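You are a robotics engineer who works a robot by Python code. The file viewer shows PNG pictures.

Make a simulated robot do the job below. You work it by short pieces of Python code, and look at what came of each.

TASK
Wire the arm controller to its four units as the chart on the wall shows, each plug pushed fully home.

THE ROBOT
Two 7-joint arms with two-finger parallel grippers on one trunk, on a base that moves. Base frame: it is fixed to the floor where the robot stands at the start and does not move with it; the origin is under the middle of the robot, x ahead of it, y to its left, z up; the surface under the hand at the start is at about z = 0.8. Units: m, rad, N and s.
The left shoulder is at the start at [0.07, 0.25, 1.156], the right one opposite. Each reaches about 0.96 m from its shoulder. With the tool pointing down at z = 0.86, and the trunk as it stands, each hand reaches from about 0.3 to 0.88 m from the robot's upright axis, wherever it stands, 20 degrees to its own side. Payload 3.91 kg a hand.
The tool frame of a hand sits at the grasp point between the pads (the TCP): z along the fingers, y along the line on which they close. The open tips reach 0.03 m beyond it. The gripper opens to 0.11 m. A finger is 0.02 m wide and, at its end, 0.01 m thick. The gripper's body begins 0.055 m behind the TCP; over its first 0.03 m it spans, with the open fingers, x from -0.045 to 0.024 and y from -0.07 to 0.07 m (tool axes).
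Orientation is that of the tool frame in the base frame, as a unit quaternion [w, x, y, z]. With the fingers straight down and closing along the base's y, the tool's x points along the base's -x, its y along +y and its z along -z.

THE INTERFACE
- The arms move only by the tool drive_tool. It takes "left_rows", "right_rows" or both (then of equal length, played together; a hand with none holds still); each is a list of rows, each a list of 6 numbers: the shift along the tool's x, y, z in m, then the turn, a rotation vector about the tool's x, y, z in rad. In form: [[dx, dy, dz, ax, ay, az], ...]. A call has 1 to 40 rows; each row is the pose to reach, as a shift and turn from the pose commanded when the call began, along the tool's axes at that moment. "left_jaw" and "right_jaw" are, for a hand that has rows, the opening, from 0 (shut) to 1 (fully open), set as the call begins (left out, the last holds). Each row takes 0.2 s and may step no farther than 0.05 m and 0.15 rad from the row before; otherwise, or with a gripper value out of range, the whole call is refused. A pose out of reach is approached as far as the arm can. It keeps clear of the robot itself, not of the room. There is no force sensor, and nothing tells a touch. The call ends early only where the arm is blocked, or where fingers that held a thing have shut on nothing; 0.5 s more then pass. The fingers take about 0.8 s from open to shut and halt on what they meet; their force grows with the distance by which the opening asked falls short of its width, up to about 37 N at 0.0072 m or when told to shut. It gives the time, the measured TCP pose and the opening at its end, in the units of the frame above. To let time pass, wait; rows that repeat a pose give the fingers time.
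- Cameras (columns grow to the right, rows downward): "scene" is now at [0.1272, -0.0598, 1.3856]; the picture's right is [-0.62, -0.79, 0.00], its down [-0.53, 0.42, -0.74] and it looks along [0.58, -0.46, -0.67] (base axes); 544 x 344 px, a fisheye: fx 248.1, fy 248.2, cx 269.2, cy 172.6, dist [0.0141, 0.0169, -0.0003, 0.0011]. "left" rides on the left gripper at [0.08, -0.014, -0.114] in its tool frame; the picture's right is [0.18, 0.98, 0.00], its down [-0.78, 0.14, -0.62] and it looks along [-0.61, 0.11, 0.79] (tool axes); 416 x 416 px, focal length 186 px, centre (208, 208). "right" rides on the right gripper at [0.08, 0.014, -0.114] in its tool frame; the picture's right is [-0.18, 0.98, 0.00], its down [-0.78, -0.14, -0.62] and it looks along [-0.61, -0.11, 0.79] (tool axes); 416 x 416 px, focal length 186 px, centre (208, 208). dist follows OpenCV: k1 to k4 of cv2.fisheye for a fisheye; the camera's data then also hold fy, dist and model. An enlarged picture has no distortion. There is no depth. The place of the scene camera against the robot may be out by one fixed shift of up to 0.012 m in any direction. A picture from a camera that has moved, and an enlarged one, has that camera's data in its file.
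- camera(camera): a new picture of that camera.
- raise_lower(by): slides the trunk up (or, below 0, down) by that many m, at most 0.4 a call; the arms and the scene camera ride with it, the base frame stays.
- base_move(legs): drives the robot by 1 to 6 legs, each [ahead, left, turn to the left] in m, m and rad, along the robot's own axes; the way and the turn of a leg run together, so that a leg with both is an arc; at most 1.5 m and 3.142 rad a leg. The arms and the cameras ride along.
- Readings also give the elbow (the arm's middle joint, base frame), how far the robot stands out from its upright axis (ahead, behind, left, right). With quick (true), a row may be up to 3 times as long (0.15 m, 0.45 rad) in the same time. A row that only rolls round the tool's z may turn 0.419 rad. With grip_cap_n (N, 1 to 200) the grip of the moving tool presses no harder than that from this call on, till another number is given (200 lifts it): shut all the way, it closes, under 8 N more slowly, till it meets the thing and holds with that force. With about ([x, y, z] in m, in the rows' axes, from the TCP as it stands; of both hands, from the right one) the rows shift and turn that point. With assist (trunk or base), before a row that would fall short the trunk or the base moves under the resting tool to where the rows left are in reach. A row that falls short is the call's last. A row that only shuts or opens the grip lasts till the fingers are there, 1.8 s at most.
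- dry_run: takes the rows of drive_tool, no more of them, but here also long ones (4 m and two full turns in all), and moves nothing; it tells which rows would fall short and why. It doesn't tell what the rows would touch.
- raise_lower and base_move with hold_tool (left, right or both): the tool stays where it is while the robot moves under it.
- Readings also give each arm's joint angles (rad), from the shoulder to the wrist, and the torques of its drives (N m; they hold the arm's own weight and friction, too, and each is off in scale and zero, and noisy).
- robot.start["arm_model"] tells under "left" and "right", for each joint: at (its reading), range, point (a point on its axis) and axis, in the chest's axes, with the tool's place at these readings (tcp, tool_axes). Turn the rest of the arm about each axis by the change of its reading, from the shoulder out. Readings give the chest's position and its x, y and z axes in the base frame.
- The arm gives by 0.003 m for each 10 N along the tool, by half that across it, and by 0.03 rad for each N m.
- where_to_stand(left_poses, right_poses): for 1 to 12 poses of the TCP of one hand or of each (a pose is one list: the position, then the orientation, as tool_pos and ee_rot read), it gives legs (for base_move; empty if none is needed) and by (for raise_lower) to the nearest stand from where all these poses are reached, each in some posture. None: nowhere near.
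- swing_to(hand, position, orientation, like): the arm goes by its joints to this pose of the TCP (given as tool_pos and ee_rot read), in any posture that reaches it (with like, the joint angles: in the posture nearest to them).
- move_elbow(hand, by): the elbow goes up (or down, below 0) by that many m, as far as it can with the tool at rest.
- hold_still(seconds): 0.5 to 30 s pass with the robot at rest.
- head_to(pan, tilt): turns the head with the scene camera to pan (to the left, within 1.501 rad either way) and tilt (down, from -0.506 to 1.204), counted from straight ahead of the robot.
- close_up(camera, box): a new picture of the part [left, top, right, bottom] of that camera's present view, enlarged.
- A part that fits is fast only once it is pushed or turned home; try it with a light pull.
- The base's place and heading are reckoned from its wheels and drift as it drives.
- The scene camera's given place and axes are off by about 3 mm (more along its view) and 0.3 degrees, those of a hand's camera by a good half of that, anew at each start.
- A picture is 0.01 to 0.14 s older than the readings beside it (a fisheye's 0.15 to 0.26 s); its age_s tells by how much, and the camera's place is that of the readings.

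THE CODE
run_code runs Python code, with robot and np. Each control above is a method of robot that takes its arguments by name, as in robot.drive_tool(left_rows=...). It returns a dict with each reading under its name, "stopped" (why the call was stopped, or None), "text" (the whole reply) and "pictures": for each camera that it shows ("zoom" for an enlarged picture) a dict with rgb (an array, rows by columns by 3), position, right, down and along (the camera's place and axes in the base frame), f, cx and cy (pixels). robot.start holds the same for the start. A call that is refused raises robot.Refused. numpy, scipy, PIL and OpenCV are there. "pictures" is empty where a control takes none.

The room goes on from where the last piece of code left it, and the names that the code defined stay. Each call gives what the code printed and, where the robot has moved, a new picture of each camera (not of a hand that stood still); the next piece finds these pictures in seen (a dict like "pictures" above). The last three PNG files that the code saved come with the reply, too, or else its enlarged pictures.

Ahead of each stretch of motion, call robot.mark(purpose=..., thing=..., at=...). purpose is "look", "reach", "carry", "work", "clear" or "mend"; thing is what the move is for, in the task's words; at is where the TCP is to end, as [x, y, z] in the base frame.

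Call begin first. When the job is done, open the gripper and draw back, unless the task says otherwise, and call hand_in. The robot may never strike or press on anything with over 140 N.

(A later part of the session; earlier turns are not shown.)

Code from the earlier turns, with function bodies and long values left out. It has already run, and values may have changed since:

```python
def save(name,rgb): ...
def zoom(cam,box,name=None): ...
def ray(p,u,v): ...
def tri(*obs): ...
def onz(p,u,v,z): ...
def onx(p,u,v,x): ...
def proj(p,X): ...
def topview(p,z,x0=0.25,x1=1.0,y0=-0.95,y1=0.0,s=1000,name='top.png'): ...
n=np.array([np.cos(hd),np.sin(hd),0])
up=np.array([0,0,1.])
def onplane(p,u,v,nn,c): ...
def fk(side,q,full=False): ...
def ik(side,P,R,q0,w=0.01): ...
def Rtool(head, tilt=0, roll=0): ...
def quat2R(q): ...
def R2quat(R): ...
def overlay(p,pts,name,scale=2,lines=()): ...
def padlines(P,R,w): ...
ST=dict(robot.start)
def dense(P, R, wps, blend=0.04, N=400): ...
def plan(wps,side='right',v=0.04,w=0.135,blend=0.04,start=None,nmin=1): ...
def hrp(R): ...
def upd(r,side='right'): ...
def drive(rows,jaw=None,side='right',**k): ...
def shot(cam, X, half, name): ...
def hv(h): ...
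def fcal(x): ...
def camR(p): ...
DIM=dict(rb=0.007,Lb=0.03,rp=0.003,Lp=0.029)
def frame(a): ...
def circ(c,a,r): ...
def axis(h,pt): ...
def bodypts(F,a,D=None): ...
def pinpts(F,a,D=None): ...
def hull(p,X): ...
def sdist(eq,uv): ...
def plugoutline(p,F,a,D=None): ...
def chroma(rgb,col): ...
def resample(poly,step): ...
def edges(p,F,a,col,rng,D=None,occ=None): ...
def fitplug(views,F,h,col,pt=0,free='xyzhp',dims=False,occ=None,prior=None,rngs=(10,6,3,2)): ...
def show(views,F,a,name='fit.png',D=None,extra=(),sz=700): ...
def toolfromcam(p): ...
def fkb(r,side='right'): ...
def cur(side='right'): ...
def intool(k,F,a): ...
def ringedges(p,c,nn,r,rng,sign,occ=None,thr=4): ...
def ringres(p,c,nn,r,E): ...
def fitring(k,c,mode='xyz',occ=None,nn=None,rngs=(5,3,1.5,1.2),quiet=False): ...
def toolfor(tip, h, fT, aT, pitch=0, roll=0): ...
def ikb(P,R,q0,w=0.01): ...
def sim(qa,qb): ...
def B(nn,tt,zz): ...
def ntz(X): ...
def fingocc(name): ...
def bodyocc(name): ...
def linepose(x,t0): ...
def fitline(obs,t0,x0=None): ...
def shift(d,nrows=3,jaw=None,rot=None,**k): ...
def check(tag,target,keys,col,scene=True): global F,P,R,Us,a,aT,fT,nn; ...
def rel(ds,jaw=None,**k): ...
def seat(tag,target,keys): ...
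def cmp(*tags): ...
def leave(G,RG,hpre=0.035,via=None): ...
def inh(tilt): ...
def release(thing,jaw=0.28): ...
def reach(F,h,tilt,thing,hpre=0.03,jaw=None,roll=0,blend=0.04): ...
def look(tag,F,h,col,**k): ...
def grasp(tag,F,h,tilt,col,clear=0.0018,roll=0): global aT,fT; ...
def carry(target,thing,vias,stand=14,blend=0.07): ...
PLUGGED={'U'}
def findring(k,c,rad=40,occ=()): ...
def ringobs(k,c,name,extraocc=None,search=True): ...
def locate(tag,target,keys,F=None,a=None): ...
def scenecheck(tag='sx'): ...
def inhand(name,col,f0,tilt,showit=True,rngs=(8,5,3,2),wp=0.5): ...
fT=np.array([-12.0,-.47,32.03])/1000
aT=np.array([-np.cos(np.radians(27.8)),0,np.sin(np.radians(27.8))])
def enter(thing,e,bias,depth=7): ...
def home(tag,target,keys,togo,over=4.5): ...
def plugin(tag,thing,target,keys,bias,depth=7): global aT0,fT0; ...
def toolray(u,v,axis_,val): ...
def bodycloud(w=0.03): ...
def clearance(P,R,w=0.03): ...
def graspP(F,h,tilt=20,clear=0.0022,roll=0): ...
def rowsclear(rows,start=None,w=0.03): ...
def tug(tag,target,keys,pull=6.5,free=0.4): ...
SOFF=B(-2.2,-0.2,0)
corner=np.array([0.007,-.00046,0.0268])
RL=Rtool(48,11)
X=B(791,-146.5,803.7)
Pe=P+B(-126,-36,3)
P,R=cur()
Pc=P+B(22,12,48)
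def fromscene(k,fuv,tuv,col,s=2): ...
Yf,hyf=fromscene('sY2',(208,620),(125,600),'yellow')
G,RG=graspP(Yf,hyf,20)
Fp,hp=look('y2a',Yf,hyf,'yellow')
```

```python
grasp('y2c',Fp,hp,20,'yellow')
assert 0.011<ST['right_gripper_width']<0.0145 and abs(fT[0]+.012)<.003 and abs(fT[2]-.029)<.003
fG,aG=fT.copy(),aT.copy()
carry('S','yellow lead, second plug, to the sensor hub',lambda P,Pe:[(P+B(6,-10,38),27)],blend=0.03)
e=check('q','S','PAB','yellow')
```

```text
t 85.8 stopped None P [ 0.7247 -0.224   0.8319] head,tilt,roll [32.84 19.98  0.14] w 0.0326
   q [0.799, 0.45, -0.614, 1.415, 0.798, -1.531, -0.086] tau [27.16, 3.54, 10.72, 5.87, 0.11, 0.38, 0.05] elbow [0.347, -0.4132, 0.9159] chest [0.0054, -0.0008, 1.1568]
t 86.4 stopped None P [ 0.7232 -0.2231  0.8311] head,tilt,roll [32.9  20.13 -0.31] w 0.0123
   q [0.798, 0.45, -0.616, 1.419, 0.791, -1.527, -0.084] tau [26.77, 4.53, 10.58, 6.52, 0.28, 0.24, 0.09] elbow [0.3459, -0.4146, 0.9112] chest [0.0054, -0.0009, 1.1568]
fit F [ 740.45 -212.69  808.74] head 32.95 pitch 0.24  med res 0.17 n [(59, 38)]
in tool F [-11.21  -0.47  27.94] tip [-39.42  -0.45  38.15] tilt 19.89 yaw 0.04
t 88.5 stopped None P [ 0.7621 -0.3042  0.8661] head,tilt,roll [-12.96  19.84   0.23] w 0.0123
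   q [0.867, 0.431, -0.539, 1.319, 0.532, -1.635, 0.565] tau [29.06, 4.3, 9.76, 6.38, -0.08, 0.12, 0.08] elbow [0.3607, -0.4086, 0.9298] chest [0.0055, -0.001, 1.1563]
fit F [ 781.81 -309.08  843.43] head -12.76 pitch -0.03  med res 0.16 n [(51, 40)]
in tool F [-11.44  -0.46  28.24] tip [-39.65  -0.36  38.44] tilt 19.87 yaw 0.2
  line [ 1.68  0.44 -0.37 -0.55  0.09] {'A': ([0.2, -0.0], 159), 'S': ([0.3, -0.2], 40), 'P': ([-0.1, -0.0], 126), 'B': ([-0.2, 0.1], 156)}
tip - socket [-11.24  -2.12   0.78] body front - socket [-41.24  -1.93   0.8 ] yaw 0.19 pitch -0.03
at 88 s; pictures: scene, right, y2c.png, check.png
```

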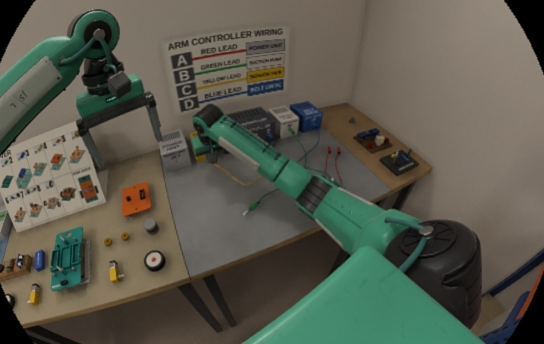

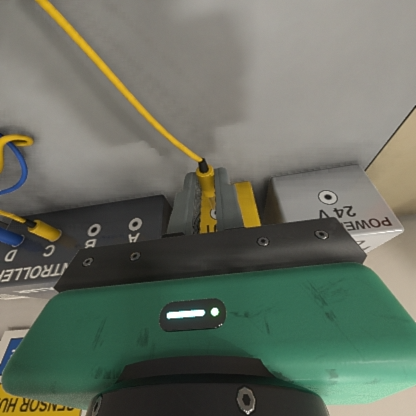

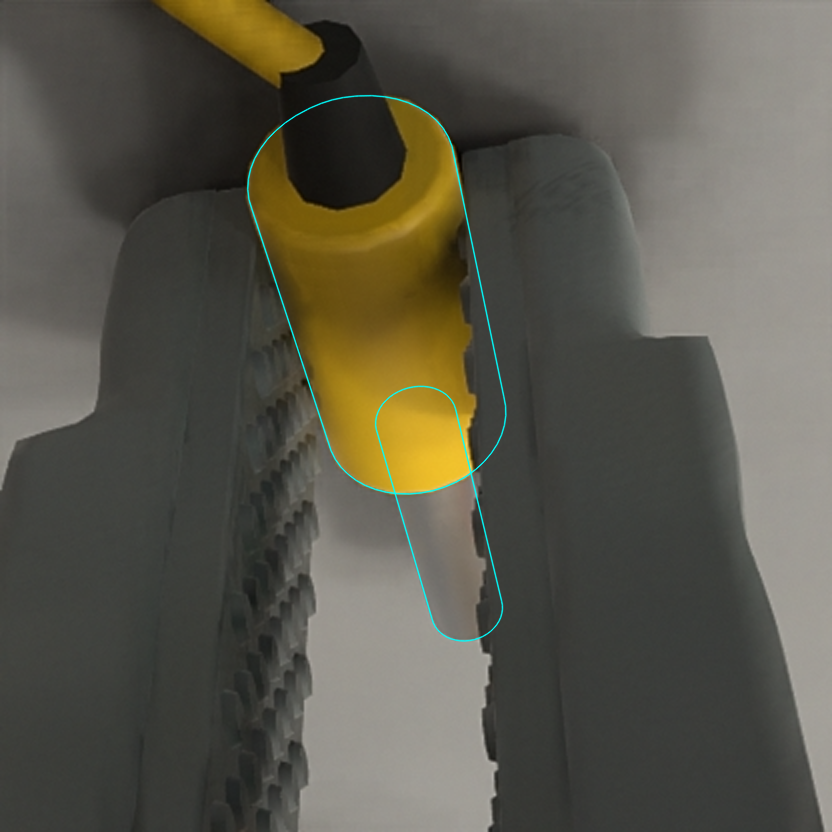

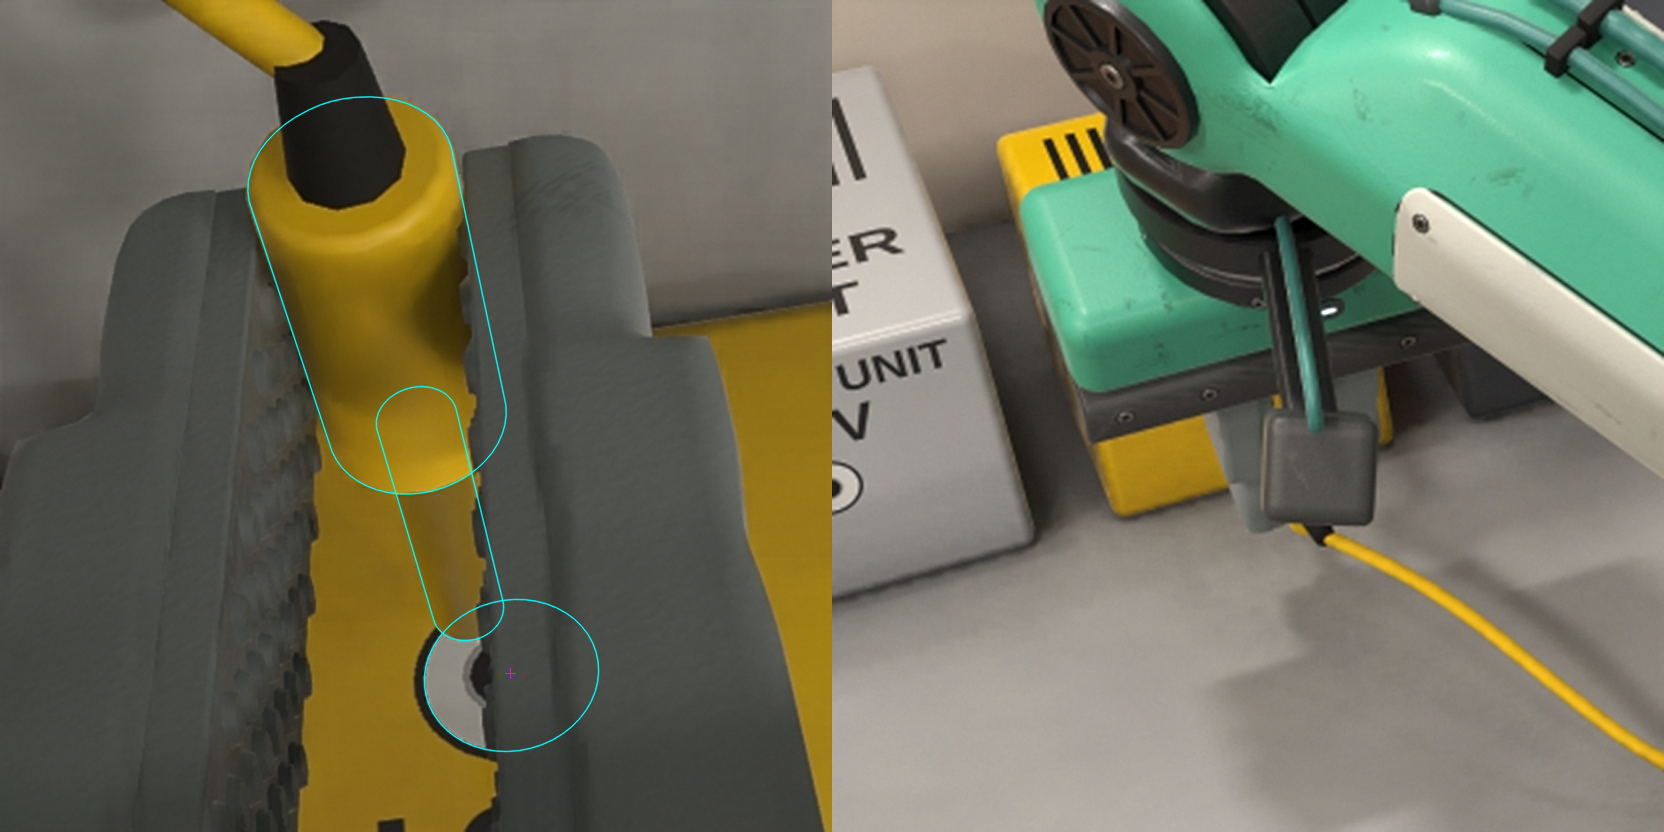

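```python
nn=hv(-12.6)
plugin('r','yellow plug into the sensor hub socket','S','PAB',np.array([0.9,0,-0.6]))
shot('left',[0.533,-0.31,0.811],35,'lg')
Fg,hg,_,_=fitplug(['lg'],[0.533,-0.308,0.8113],100,'green',free='xyh');show(['lg'],Fg,hv(hg),'lg.png')
```

```text
t 89.9 stopped None P [ 0.7814 -0.3048  0.8654] head,tilt,roll [-12.68  19.62   0.12] w 0.0123
   q [0.911, 0.403, -0.546, 1.223, 0.527, -1.6, 0.529] tau [29.66, 3.48, 10.01, 7.28, -0.14, 0.4, 0.09] elbow [0.3759, -0.3975, 0.9416] chest [0.0058, -0.0009, 1.1563]
  line [ 0.64  2.2   0.13 -0.21 -0.13] {'A': ([0.1, -0.0], 169), 'S': ([-0.0, -0.0], 69), 'P': ([-0.0, 0.0], 208), 'B': ([-0.2, 0.1], 168)}
grip point - socket [-21.24  -0.12  -0.49]
t 91.4 stopped None P [ 0.8029 -0.3108  0.8646] head,tilt,roll [-12.7   19.26   0.17] w 0.0123
   q [0.969, 0.372, -0.553, 1.094, 0.525, -1.559, 0.483] tau [35.44, 4.06, 10.63, 6.52, -0.97, 2.7, 0.07] elbow [0.3922, -0.3816, 0.9569] chest [0.003, -0.0001, 1.1554]
  line [ 0.34  0.96 -0.68 -0.12 -0.01] {'A': ([0.2, 0.0], 181), 'P': ([0.0, 0.0], 232), 'B': ([-0.2, 0.0], 180)}
grip point - socket [ 1.2  -0.05 -0.63]
push about 12.3 N; back 6.7
t 92.1 stopped None P [ 0.8028 -0.3103  0.8646] head,tilt,roll [-12.68  19.98   0.22] w 0.0123
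   q [0.955, 0.379, -0.55, 1.126, 0.52, -1.557, 0.494] tau [28.43, 2.12, 9.23, 7.69, 0.73, -0.82, 0.04] elbow [0.3865, -0.3885, 0.9564] chest [0.0081, -0.0014, 1.1554]
  line [ 0.46  1.4  -0.3  -0.15 -0.01] {'A': ([0.1, -0.0], 183), 'P': ([0.0, 0.0], 232), 'B': ([-0.2, 0.1], 183)}
grip point - socket [ 1.18 -0.04 -0.75]
fit F [ 536.63 -306.55  811.3 ] head 77.6 pitch 0.0  med res 0.6 n [(22, 12)]
at 92 s; pictures: scene, right, cmp.png, lg.png
```

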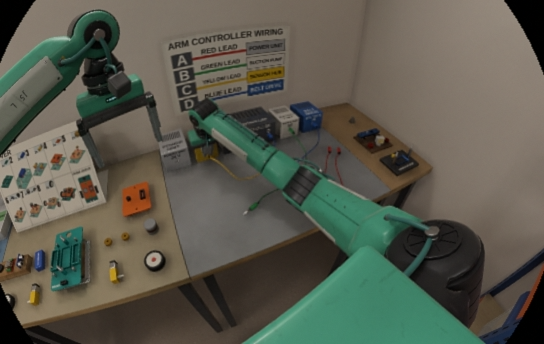

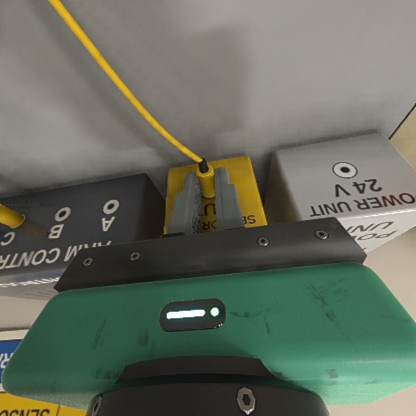

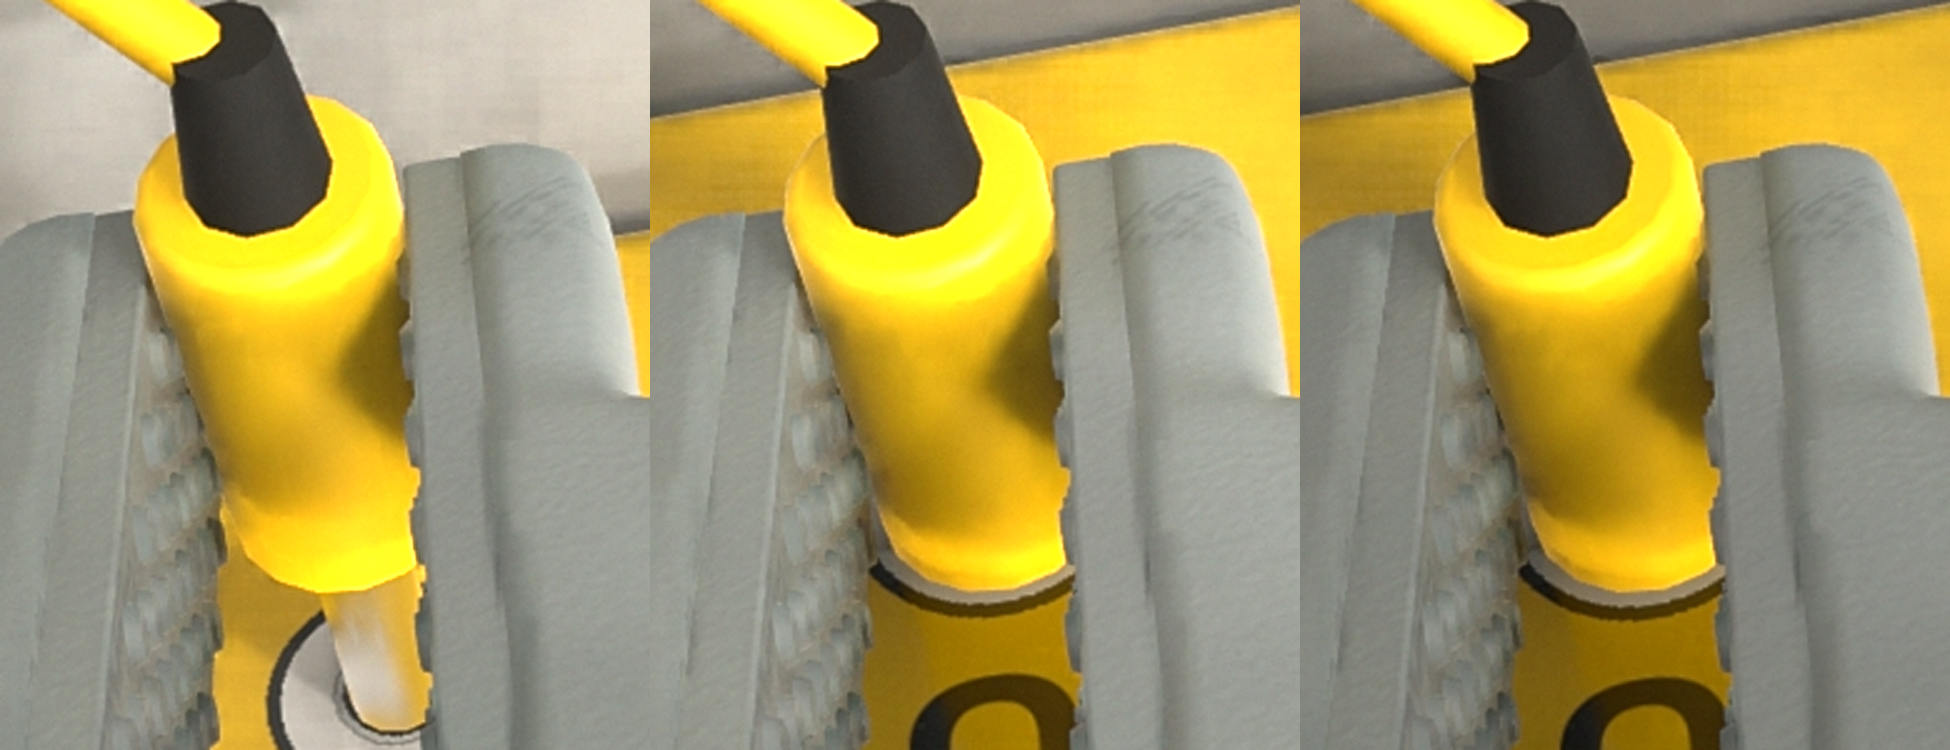

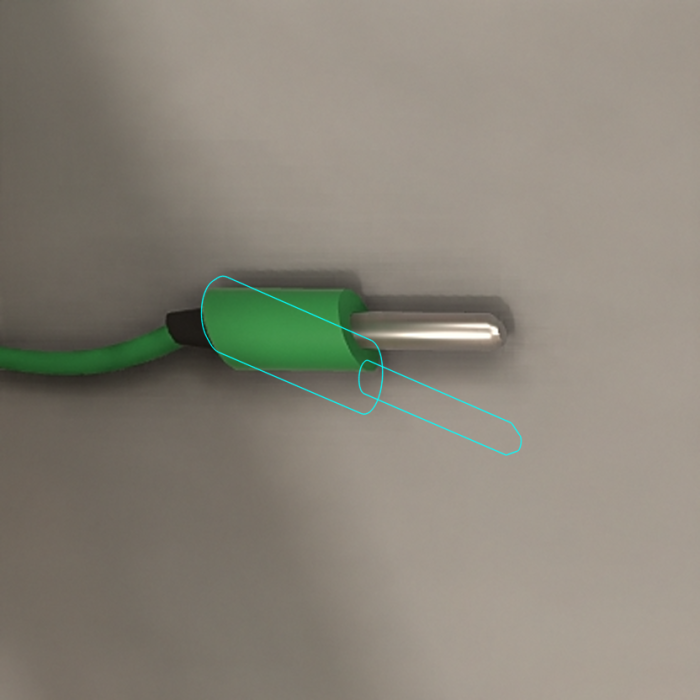

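```python
Fg,hg=fromscene('lg',(358,329),(505,330),'green',s=700/416);Fg=Fg-SOFF
rel([(2,0,0)]);PLUGGED.add('S')
release('yellow plug in the sensor hub')
reach(Fg,hg,20,'green lead, second plug')
Fp,hp=look('g2a',Fg,hg,'green');print(ntz(Fp))
```

```text
fit F [ 528.63 -306.43  811.3 ] head 99.78 pitch 0.0  med res 0.36 n [(106, 78)]
[ 579.8973 -185.9698  810.3   ] 99.78053789740977
t 92.6 stopped None P [ 0.8039 -0.3116  0.8652] head,tilt,roll [-12.69  19.93   0.18] w 0.0123
   q [0.958, 0.377, -0.55, 1.119, 0.52, -1.557, 0.49] tau [32.19, 3.06, 9.29, 6.58, 0.17, -0.01, 0.07] elbow [0.3864, -0.3865, 0.953] chest [0.0061, -0.0009, 1.155]
t 94.4 stopped None P [ 0.776  -0.3064  0.9082] head,tilt,roll [-12.74  19.81   0.28] w 0.0303
   q [0.946, 0.414, -0.525, 1.281, 0.541, -1.688, 0.536] tau [29.21, 3.51, 9.69, 6.17, 0.1, 0.05, 0.02] elbow [0.3755, -0.4007, 0.9553] chest [0.0058, -0.0009, 1.1556]
t 98.2 stopped None P [ 0.5329 -0.3257  0.8634] head,tilt,roll [100.06  19.75  -0.1 ] w 0.0303
   q [0.562, 0.892, -0.49, 1.829, 1.379, -1.726, -1.145] tau [19.77, 12.19, 11.87, 3.86, 0.59, -0.03, 0.14] elbow [0.2232, -0.5537, 0.9475] chest [0.0043, -0.0026, 1.1561]
fit F [ 530.17 -307.15  810.3 ] head 99.84 pitch 0.0  med res 0.31 n [(191, 81)]
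fit F [ 530.07 -305.7   808.94] head 99.83 pitch 0.0  med res 0.22 n [(189, 80)]
[ 583.3486 -184.7479  808.9394]
at 98 s; pictures: scene, right, g2a.png
```

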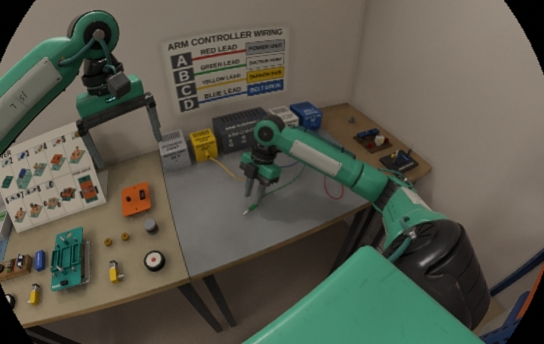

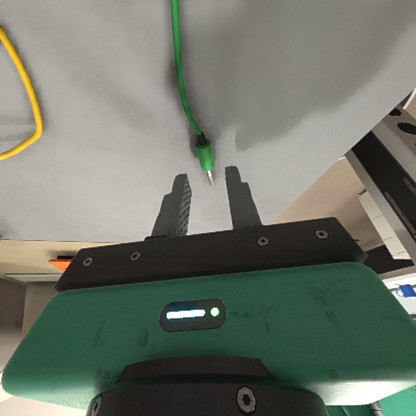

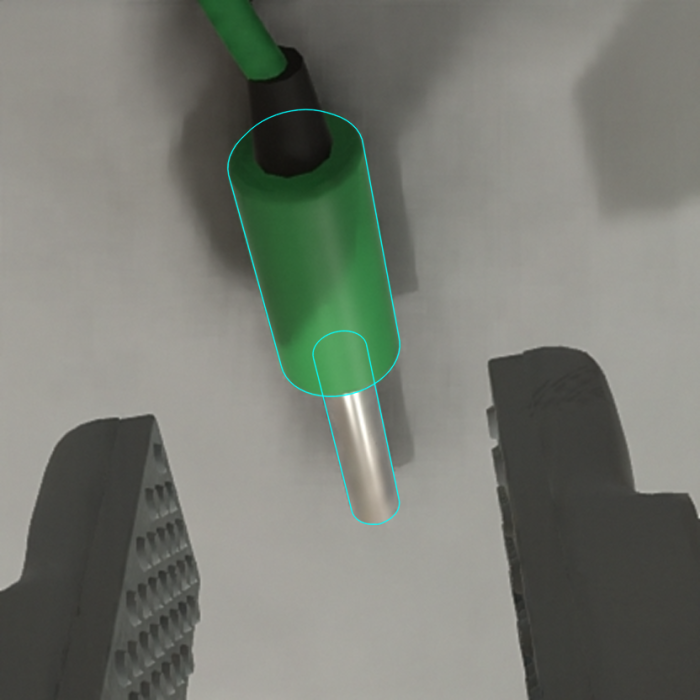

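```python
grasp('g2c',Fp,hp,20,'green')
shot('left',B(800,-290,825),60,'lB');overlay('lB',[],'lB.png')
shot('scene',B(800,-290,825),35,'sB');overlay('sB',[],'sB.png')
```

```text
t 99.2 stopped None P [ 0.5313 -0.3282  0.832 ] head,tilt,roll [99.86 19.82  0.01] w 0.0303
   q [0.518, 0.883, -0.508, 1.799, 1.344, -1.674, -1.182] tau [17.94, 12.58, 11.47, 3.9, 0.41, 0.04, 0.12] elbow [0.2155, -0.5537, 0.9411] chest [0.0042, -0.0027, 1.1561]
t 99.7 stopped None P [ 0.5312 -0.3286  0.832 ] head,tilt,roll [99.85 19.87  0.09] w 0.0126
   q [0.52, 0.885, -0.508, 1.798, 1.346, -1.674, -1.182] tau [18.94, 11.44, 11.53, 3.58, 0.23, 0.29, -0.05] elbow [0.2155, -0.5537, 0.9411] chest [0.0041, -0.0026, 1.1561]
fit F [ 527.67 -306.44  810.05] head 100.39 pitch 0.29  med res 0.24 n [(49, 35)]
in tool F [-13.62  -0.35  28.28] tip [-41.88  -0.07  38.33] tilt 19.59 yaw 0.54
at 100 s; pictures: scene, right, g2c.png, lB.png, sB.png
```

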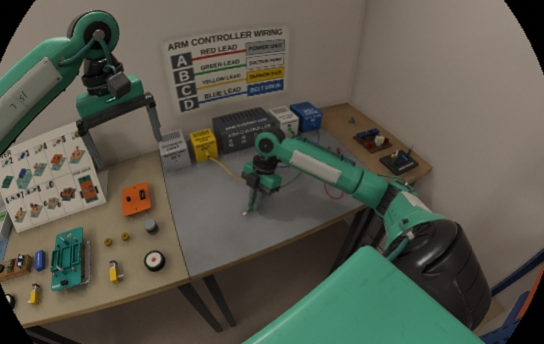

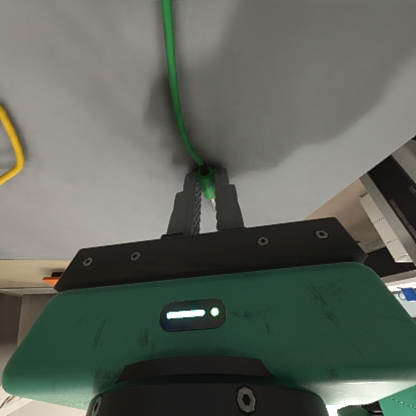

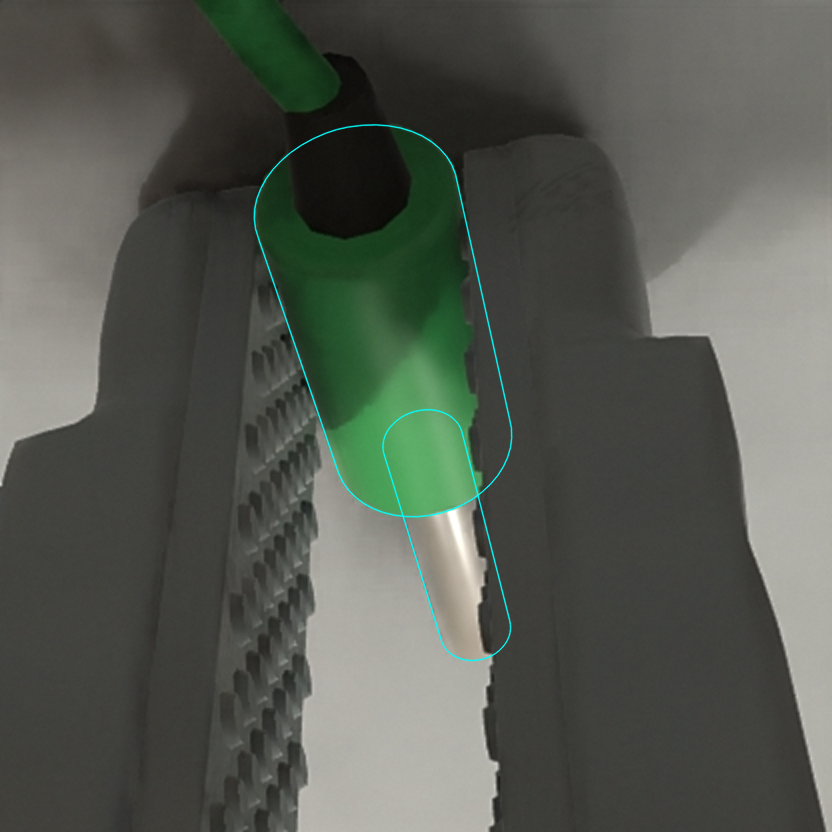

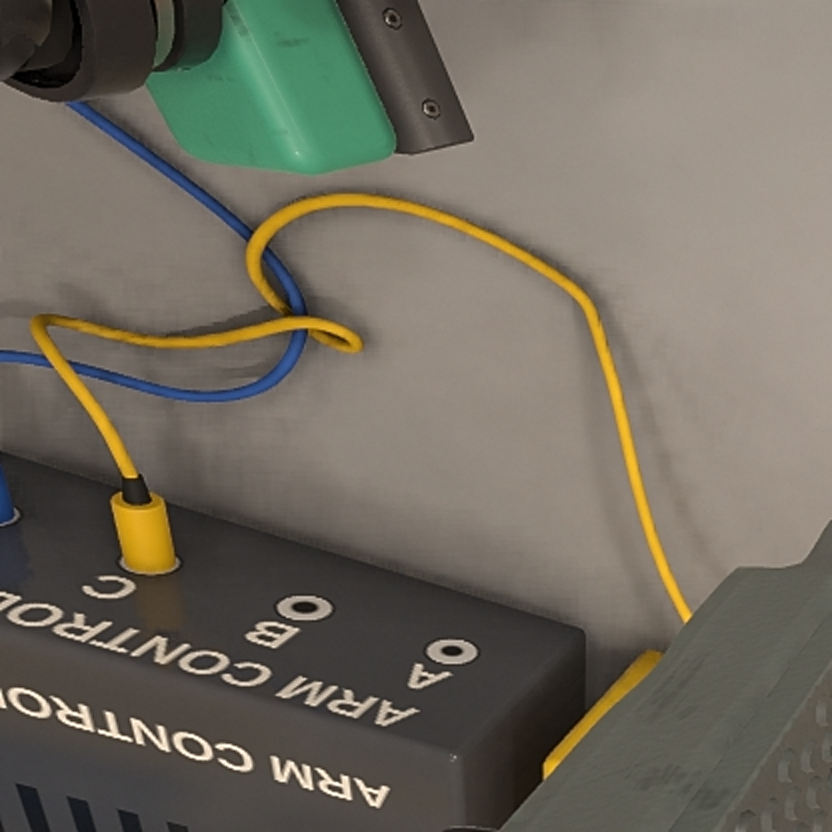

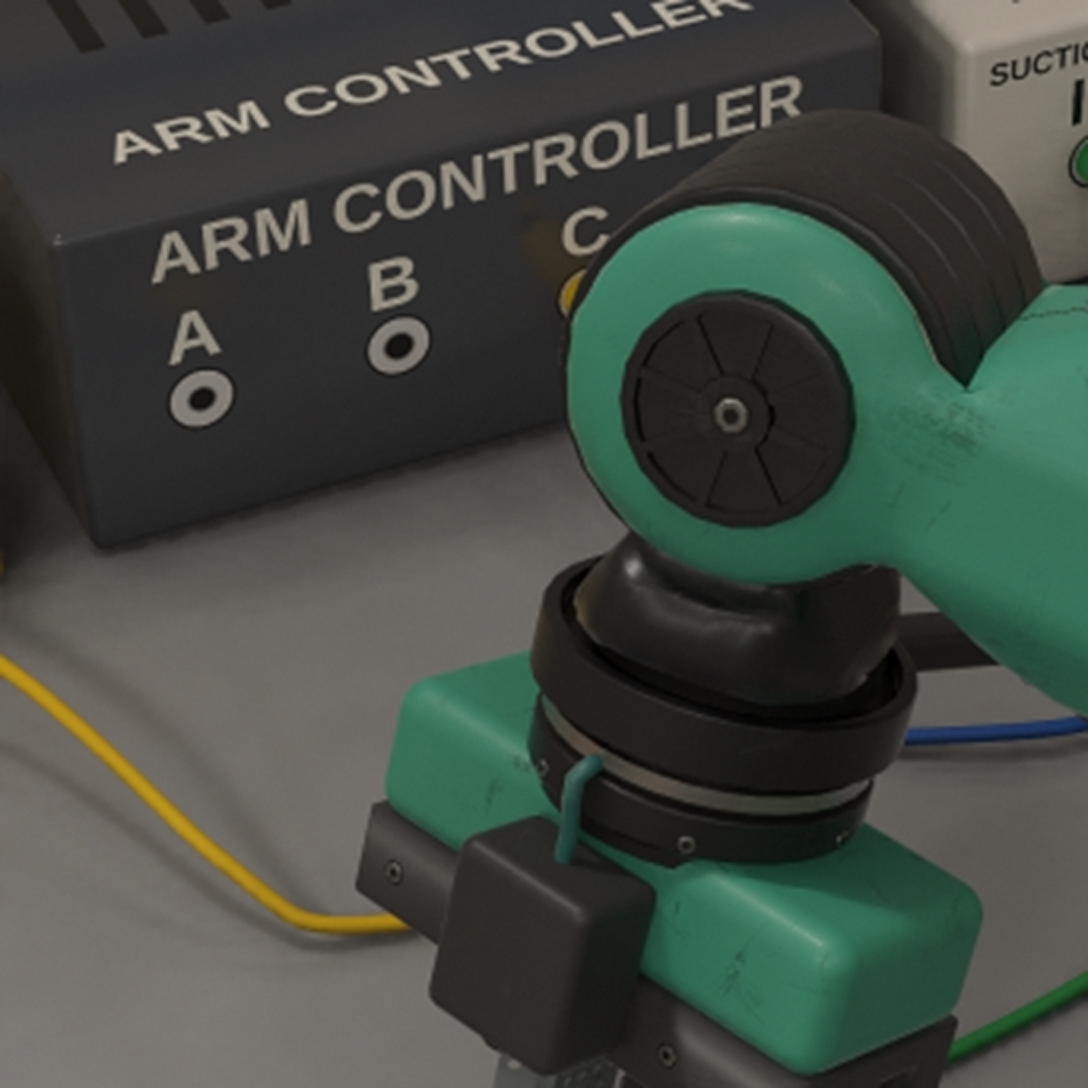

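```python
aT[1]=0.005
carry('B','green lead, second plug, to socket B',lambda P,Pe:[(P+B(15,-3,70),92),(Pe-n*0.045+up*0.03,-8)],blend=0.05)
e=check('s','B','SACD','green')
```

```text
t 103.8 stopped None P [ 0.7269 -0.4488  0.8625] head,tilt,roll [-13.    19.41   0.26] w 0.0126
   q [0.778, 0.658, -0.428, 1.344, 0.677, -1.576, 0.398] tau [25.68, 9.36, 10.58, 5.83, 0.01, 0.33, 0.08] elbow [0.3066, -0.4934, 0.9409] chest [0.0048, -0.0026, 1.1556]
fit F [ 748.45 -453.99  840.4 ] head -12.38 pitch -0.07  med res 0.25 n [(47, 30)]
in tool F [-13.62  -0.34  28.18] tip [-41.9   -0.02  38.19] tilt 19.49 yaw 0.62
  line [ 0.23 -0.47  1.05 -0.39 -0.23] {'S': ([0.1, -0.2], 125), 'A': ([0.2, 0.0], 165), 'B': ([-0.3, 0.0], 49), 'D': ([0.2, 0.2], 101)}
tip - socket [-11.25  -1.65  -3.69] body front - socket [-41.25  -1.66  -3.65] yaw 0.41 pitch -0.07
at 104 s; pictures: scene, right, check.png
```

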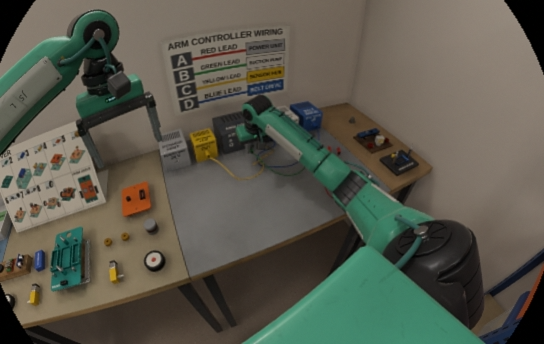

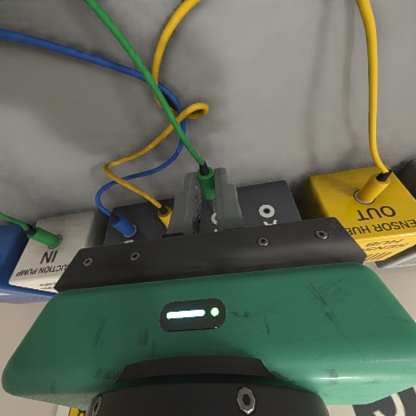

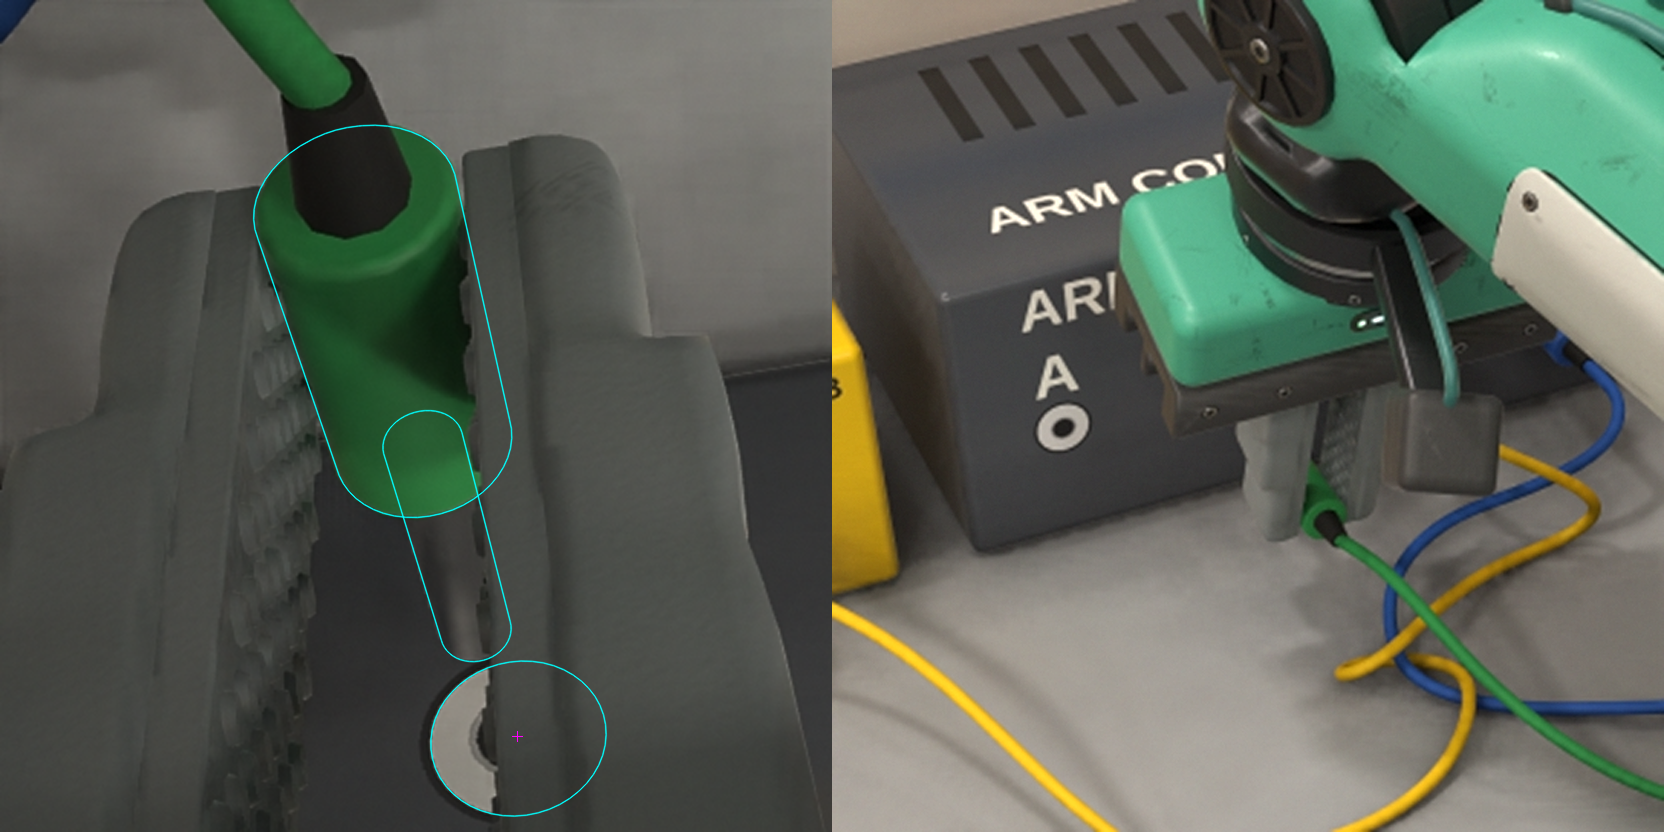

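```python
nn=hv(-12.6)
plugin('t','green plug into socket B','B','SACD',np.array([1.1,0,-0.75]))
shot('scene',[0.56,-0.70,0.812],45,'sR');overlay('sR',[],'sR.png')
```

```text
t 105.1 stopped None P [ 0.7466 -0.4511  0.8656] head,tilt,roll [-12.99  19.38   0.23] w 0.0126
   q [0.834, 0.627, -0.443, 1.253, 0.663, -1.559, 0.363] tau [27.26, 8.08, 10.25, 6.69, 0.0, 0.55, 0.08] elbow [0.323, -0.4785, 0.949] chest [0.0053, -0.0004, 1.1569]
  line [-0.03 -0.27  0.84 -0.15 -0.15] {'S': ([-0.1, 0.0], 137), 'A': ([0.1, 0.1], 181), 'C': ([-0.2, 0.2], 82), 'B': ([-0.3, 0.1], 69), 'D': ([0.3, 0.2], 105)}
grip point - socket [-21.22   0.11  -0.3 ]
t 106.6 stopped None P [ 0.7696 -0.456   0.8658] head,tilt,roll [-13.05  18.88   0.11] w 0.0126
   q [0.902, 0.586, -0.464, 1.127, 0.648, -1.531, 0.318] tau [30.44, 5.7, 10.73, 7.52, 0.05, 2.52, 0.08] elbow [0.3479, -0.4635, 0.9588] chest [0.0036, -0.0016, 1.1553]
  line [ 1.58 -0.35  0.92  0.02 -0.08] {'S': ([0.1, -0.2], 126), 'A': ([-0.1, 0.1], 115), 'C': ([-0.0, -0.2], 106), 'D': ([-0.2, -0.1], 111)}
grip point - socket [ 0.52  0.27 -0.33]
push about 10.4 N; back 6.0
t 107.3 stopped None P [ 0.7689 -0.4552  0.8656] head,tilt,roll [-13.2   19.49   0.14] w 0.0126
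   q [0.888, 0.595, -0.459, 1.155, 0.646, -1.529, 0.33] tau [27.55, 5.86, 9.77, 7.97, 0.92, -0.11, 0.04] elbow [0.3412, -0.4674, 0.9582] chest [0.0061, -0.0016, 1.156]
  line [ 0.5   0.27  1.17 -0.16 -0.1 ] {'S': ([0.0, -0.1], 152), 'A': ([0.3, 0.0], 175), 'C': ([-0.1, 0.1], 118), 'D': ([0.3, 0.2], 115)}
grip point - socket [ 0.95  0.2  -0.55]
at 107 s; pictures: scene, right, cmp.png, sR.png
```

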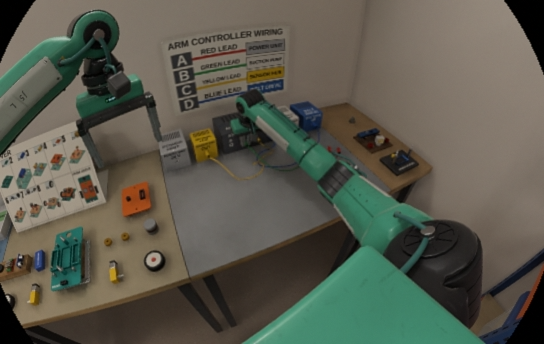

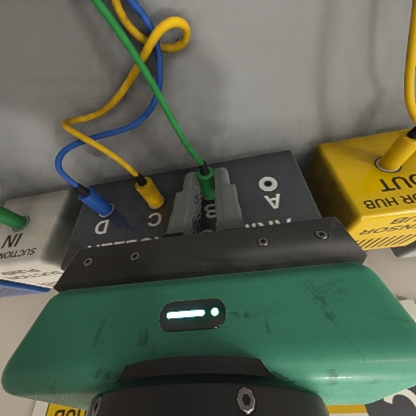

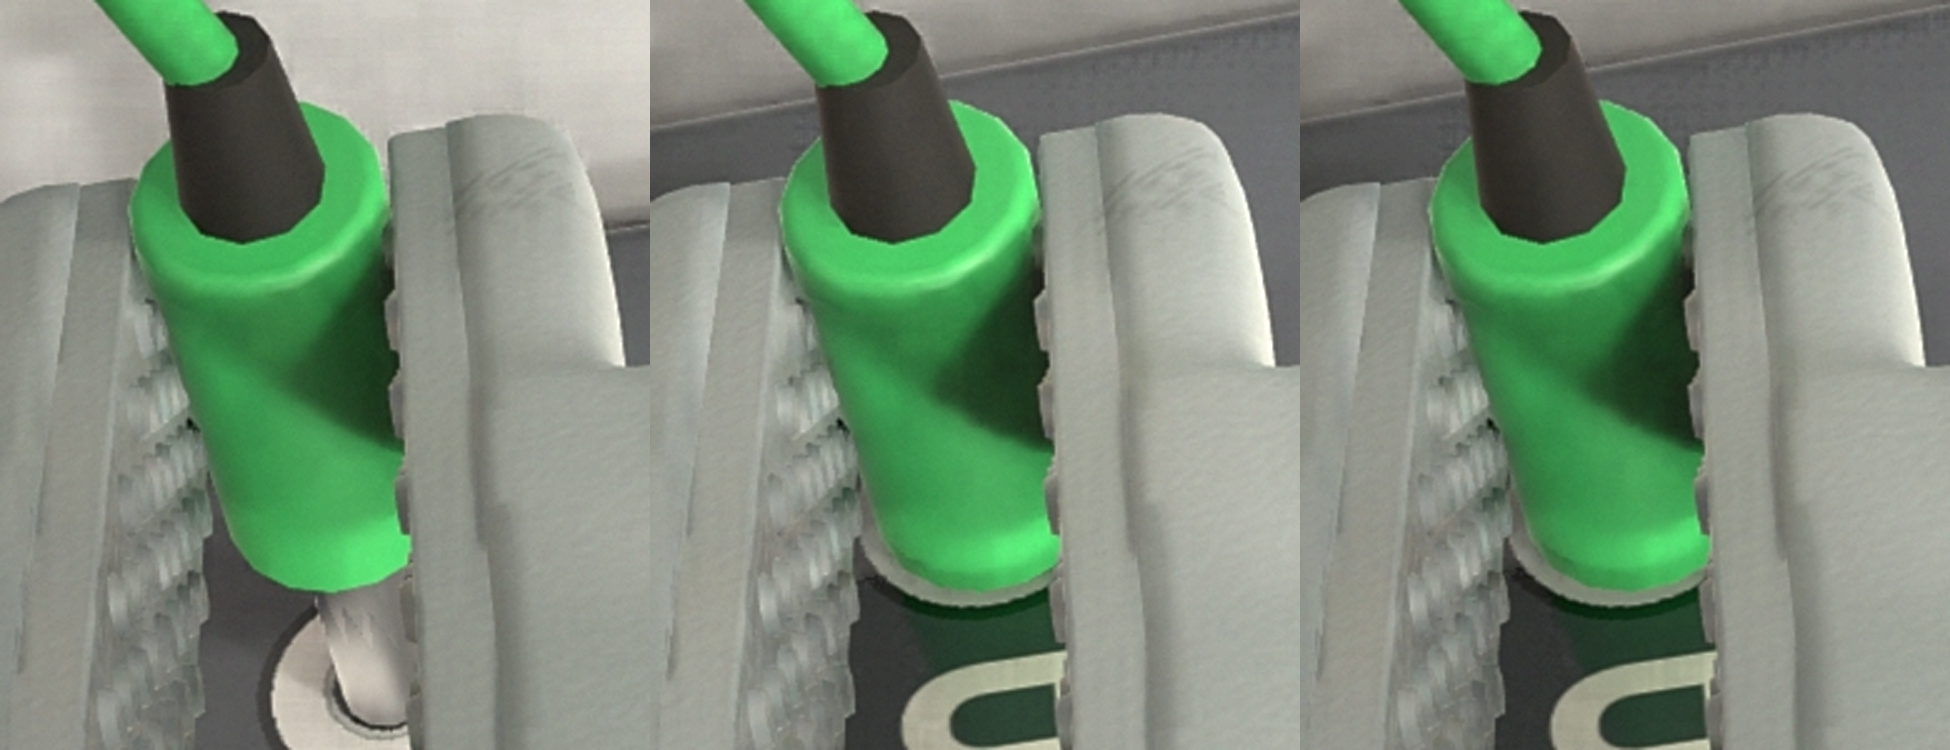

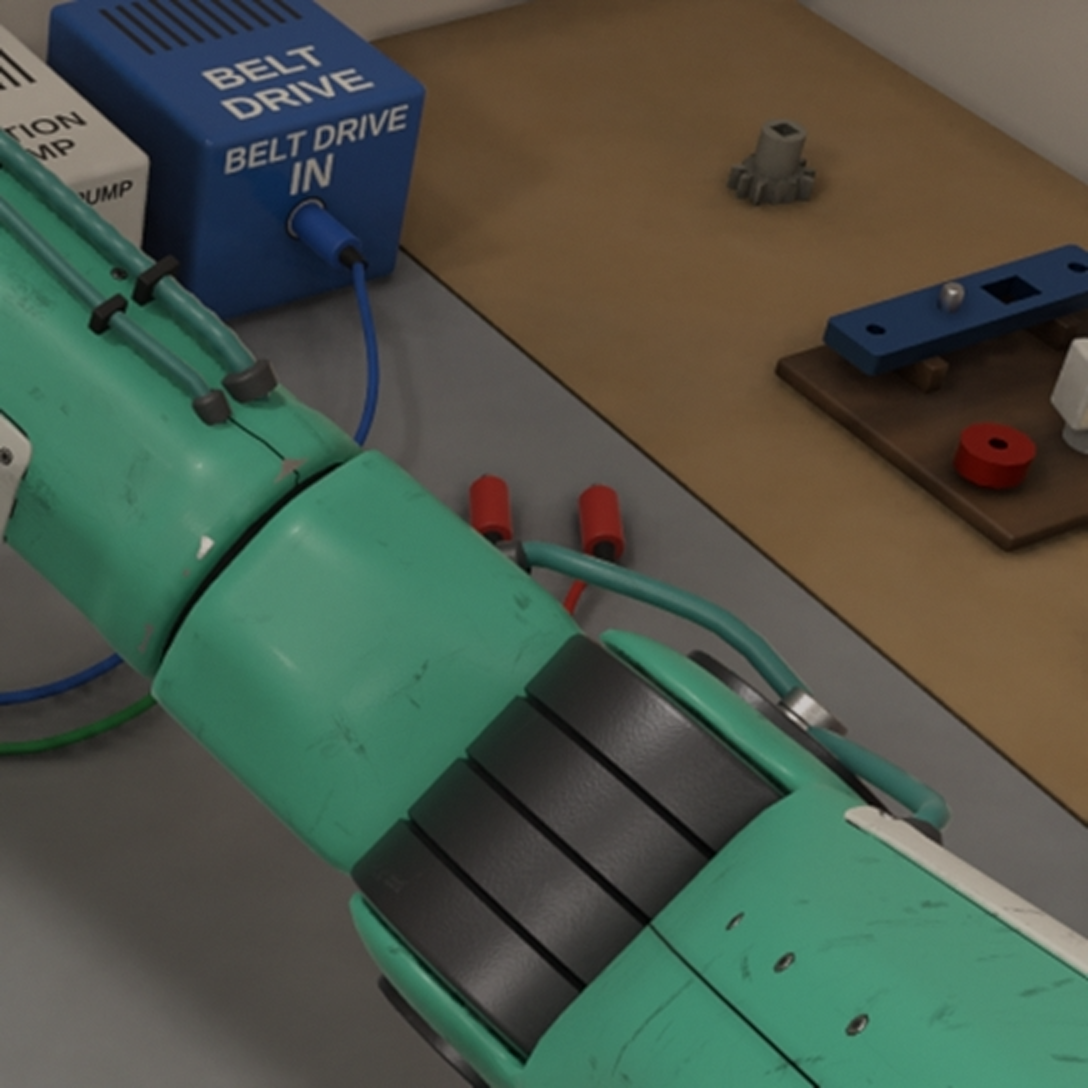

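```python
rel([(-1.5,0,0)]);seat('t4','B','SACD');cmp('t2','t4')
DR=dict(rb=0.00693,Lb=0.0284,rp=0.0027,Lp=0.009);DIM.update(DR)
RED=[]
for fuv,tuv in[((525,422),(526,470)),((176,322),(188,372))]:
    F0=onz('red2',fuv[0]/2,fuv[1]/2,.8103)
    RED.append(fitplug(['red2'],F0,-46,'red',free='xyh',dims=True))
show(['red2'],RED[0][0],hv(RED[0][1]),D=RED[0][3],extra=plugoutline('red2',RED[1][0],hv(RED[1][1]),RED[1][3]),sz=832)
```

```text
t 107.7 stopped None P [ 0.7676 -0.4548  0.8645] head,tilt,roll [-13.14  19.83   0.22] w 0.0126
   q [0.883, 0.599, -0.456, 1.164, 0.648, -1.525, 0.332] tau [26.99, 7.4, 9.86, 7.58, 1.01, -1.11, -0.01] elbow [0.3423, -0.4669, 0.9554] chest [0.0066, -0.0014, 1.156]
  line [-0.44  0.46  0.19 -0.14 -0.05] {'S': ([-0.2, 0.2], 153), 'A': ([0.2, 0.1], 203), 'C': ([0.0, 0.4], 117), 'D': ([0.5, 0.3], 112)}
grip point - socket [ 0.7   0.18 -0.58]
fit F [ 586.42 -728.4   810.3 ] head -46.35 pitch 0.0 [ 6.92 28.    2.63  9.45] med res 0.04 n [(151, 14)]
fit F [ 558.88 -754.82  810.3 ] head -46.26 pitch 0.0 [ 6.89 28.15  2.46  9.44] med res 0.02 n [(172, 21)]
at 108 s; pictures: scene, cmp.png, fit.png
```

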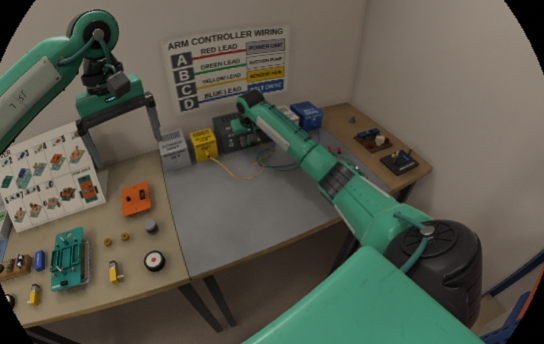

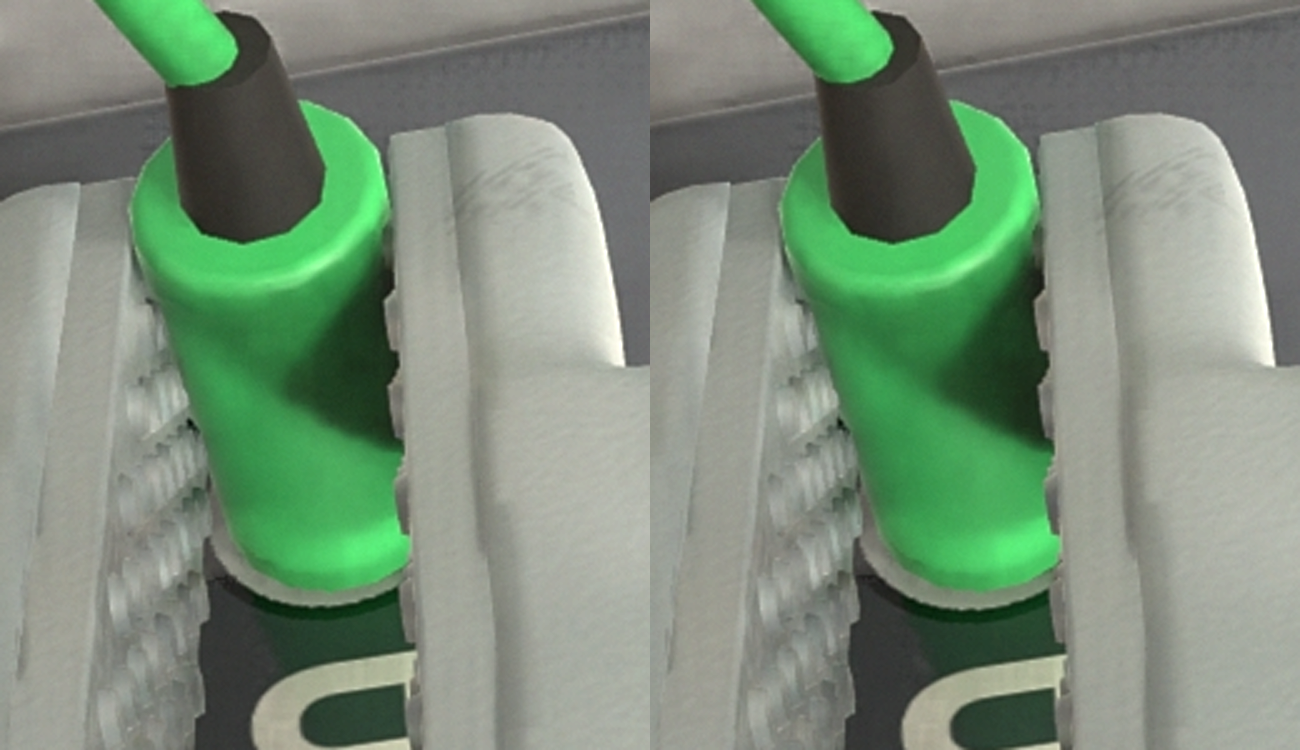

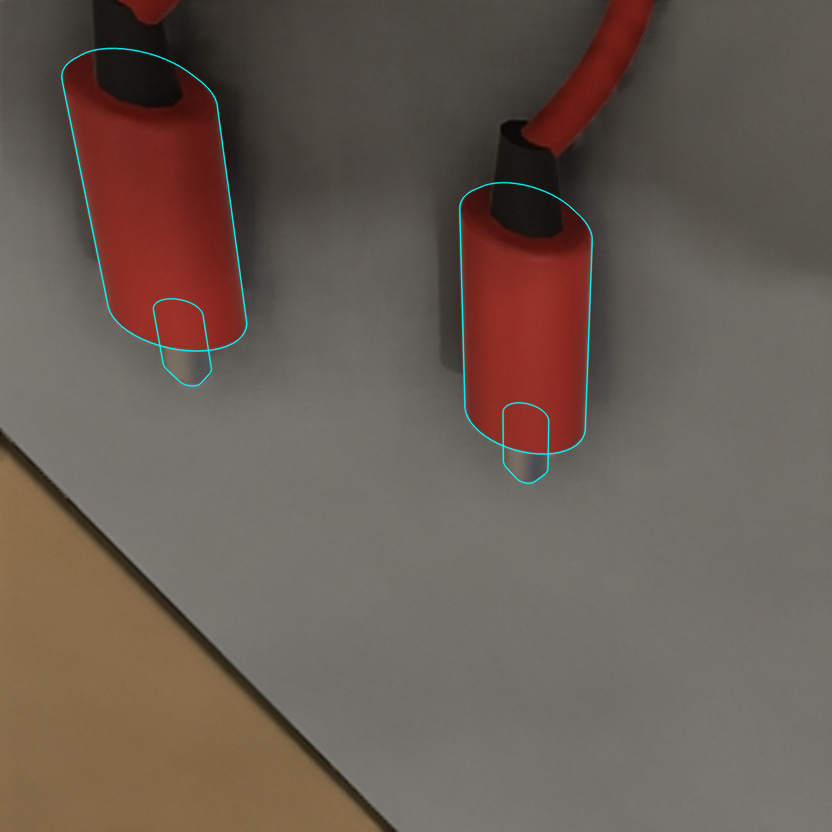

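```python
DR=dict(rb=0.00692,Lb=0.0282,rp=0.0027,Lp=0.0095);DIM.update(DR)
rel([(3,0,0)]);PLUGGED.add('B')
release('green plug in socket B',jaw=0.27)
reach(RED[0][0],RED[0][1],20,'red lead, first plug')
Fp,hp=look('r1a',RED[0][0],RED[0][1],'red');print(ntz(Fp))
```

```text
t 108.2 stopped None P [ 0.7675 -0.455   0.8644] head,tilt,roll [-13.15  19.2    0.32] w 0.0126
   q [0.892, 0.593, -0.459, 1.147, 0.649, -1.529, 0.323] tau [30.41, 6.9, 10.49, 7.32, 0.19, 0.61, -0.03] elbow [0.3409, -0.4659, 0.959] chest [0.0044, -0.0011, 1.1557]
t 110.0 stopped None P [ 0.7424 -0.4476  0.9085] head,tilt,roll [-13.02  19.67   0.15] w 0.0296
   q [0.873, 0.641, -0.429, 1.311, 0.672, -1.644, 0.379] tau [27.34, 8.07, 10.32, 5.47, 0.11, 0.18, 0.11] elbow [0.3337, -0.484, 0.9569] chest [0.0044, -0.0009, 1.1557]
t 112.5 stopped None P [ 0.5723 -0.7136  0.8619] head,tilt,roll [-46.57  19.51   0.21] w 0.0296
   q [0.393, 1.019, -0.047, 1.354, 0.77, -1.524, 0.627] tau [17.79, 21.16, 11.67, 5.9, -0.13, 0.13, 0.11] elbow [0.1695, -0.5919, 0.9689] chest [0.0048, -0.0023, 1.1564]
fit F [ 588.52 -729.89  810.3 ] head -46.47 pitch 0.0  med res 0.24 n [(185, 15)]
fit F [ 588.39 -729.72  810.5 ] head -46.47 pitch 0.0  med res 0.02 n [(185, 15)]
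[ 731.3645 -586.3509  810.4989]
at 112 s; pictures: scene, right, r1a.png
```

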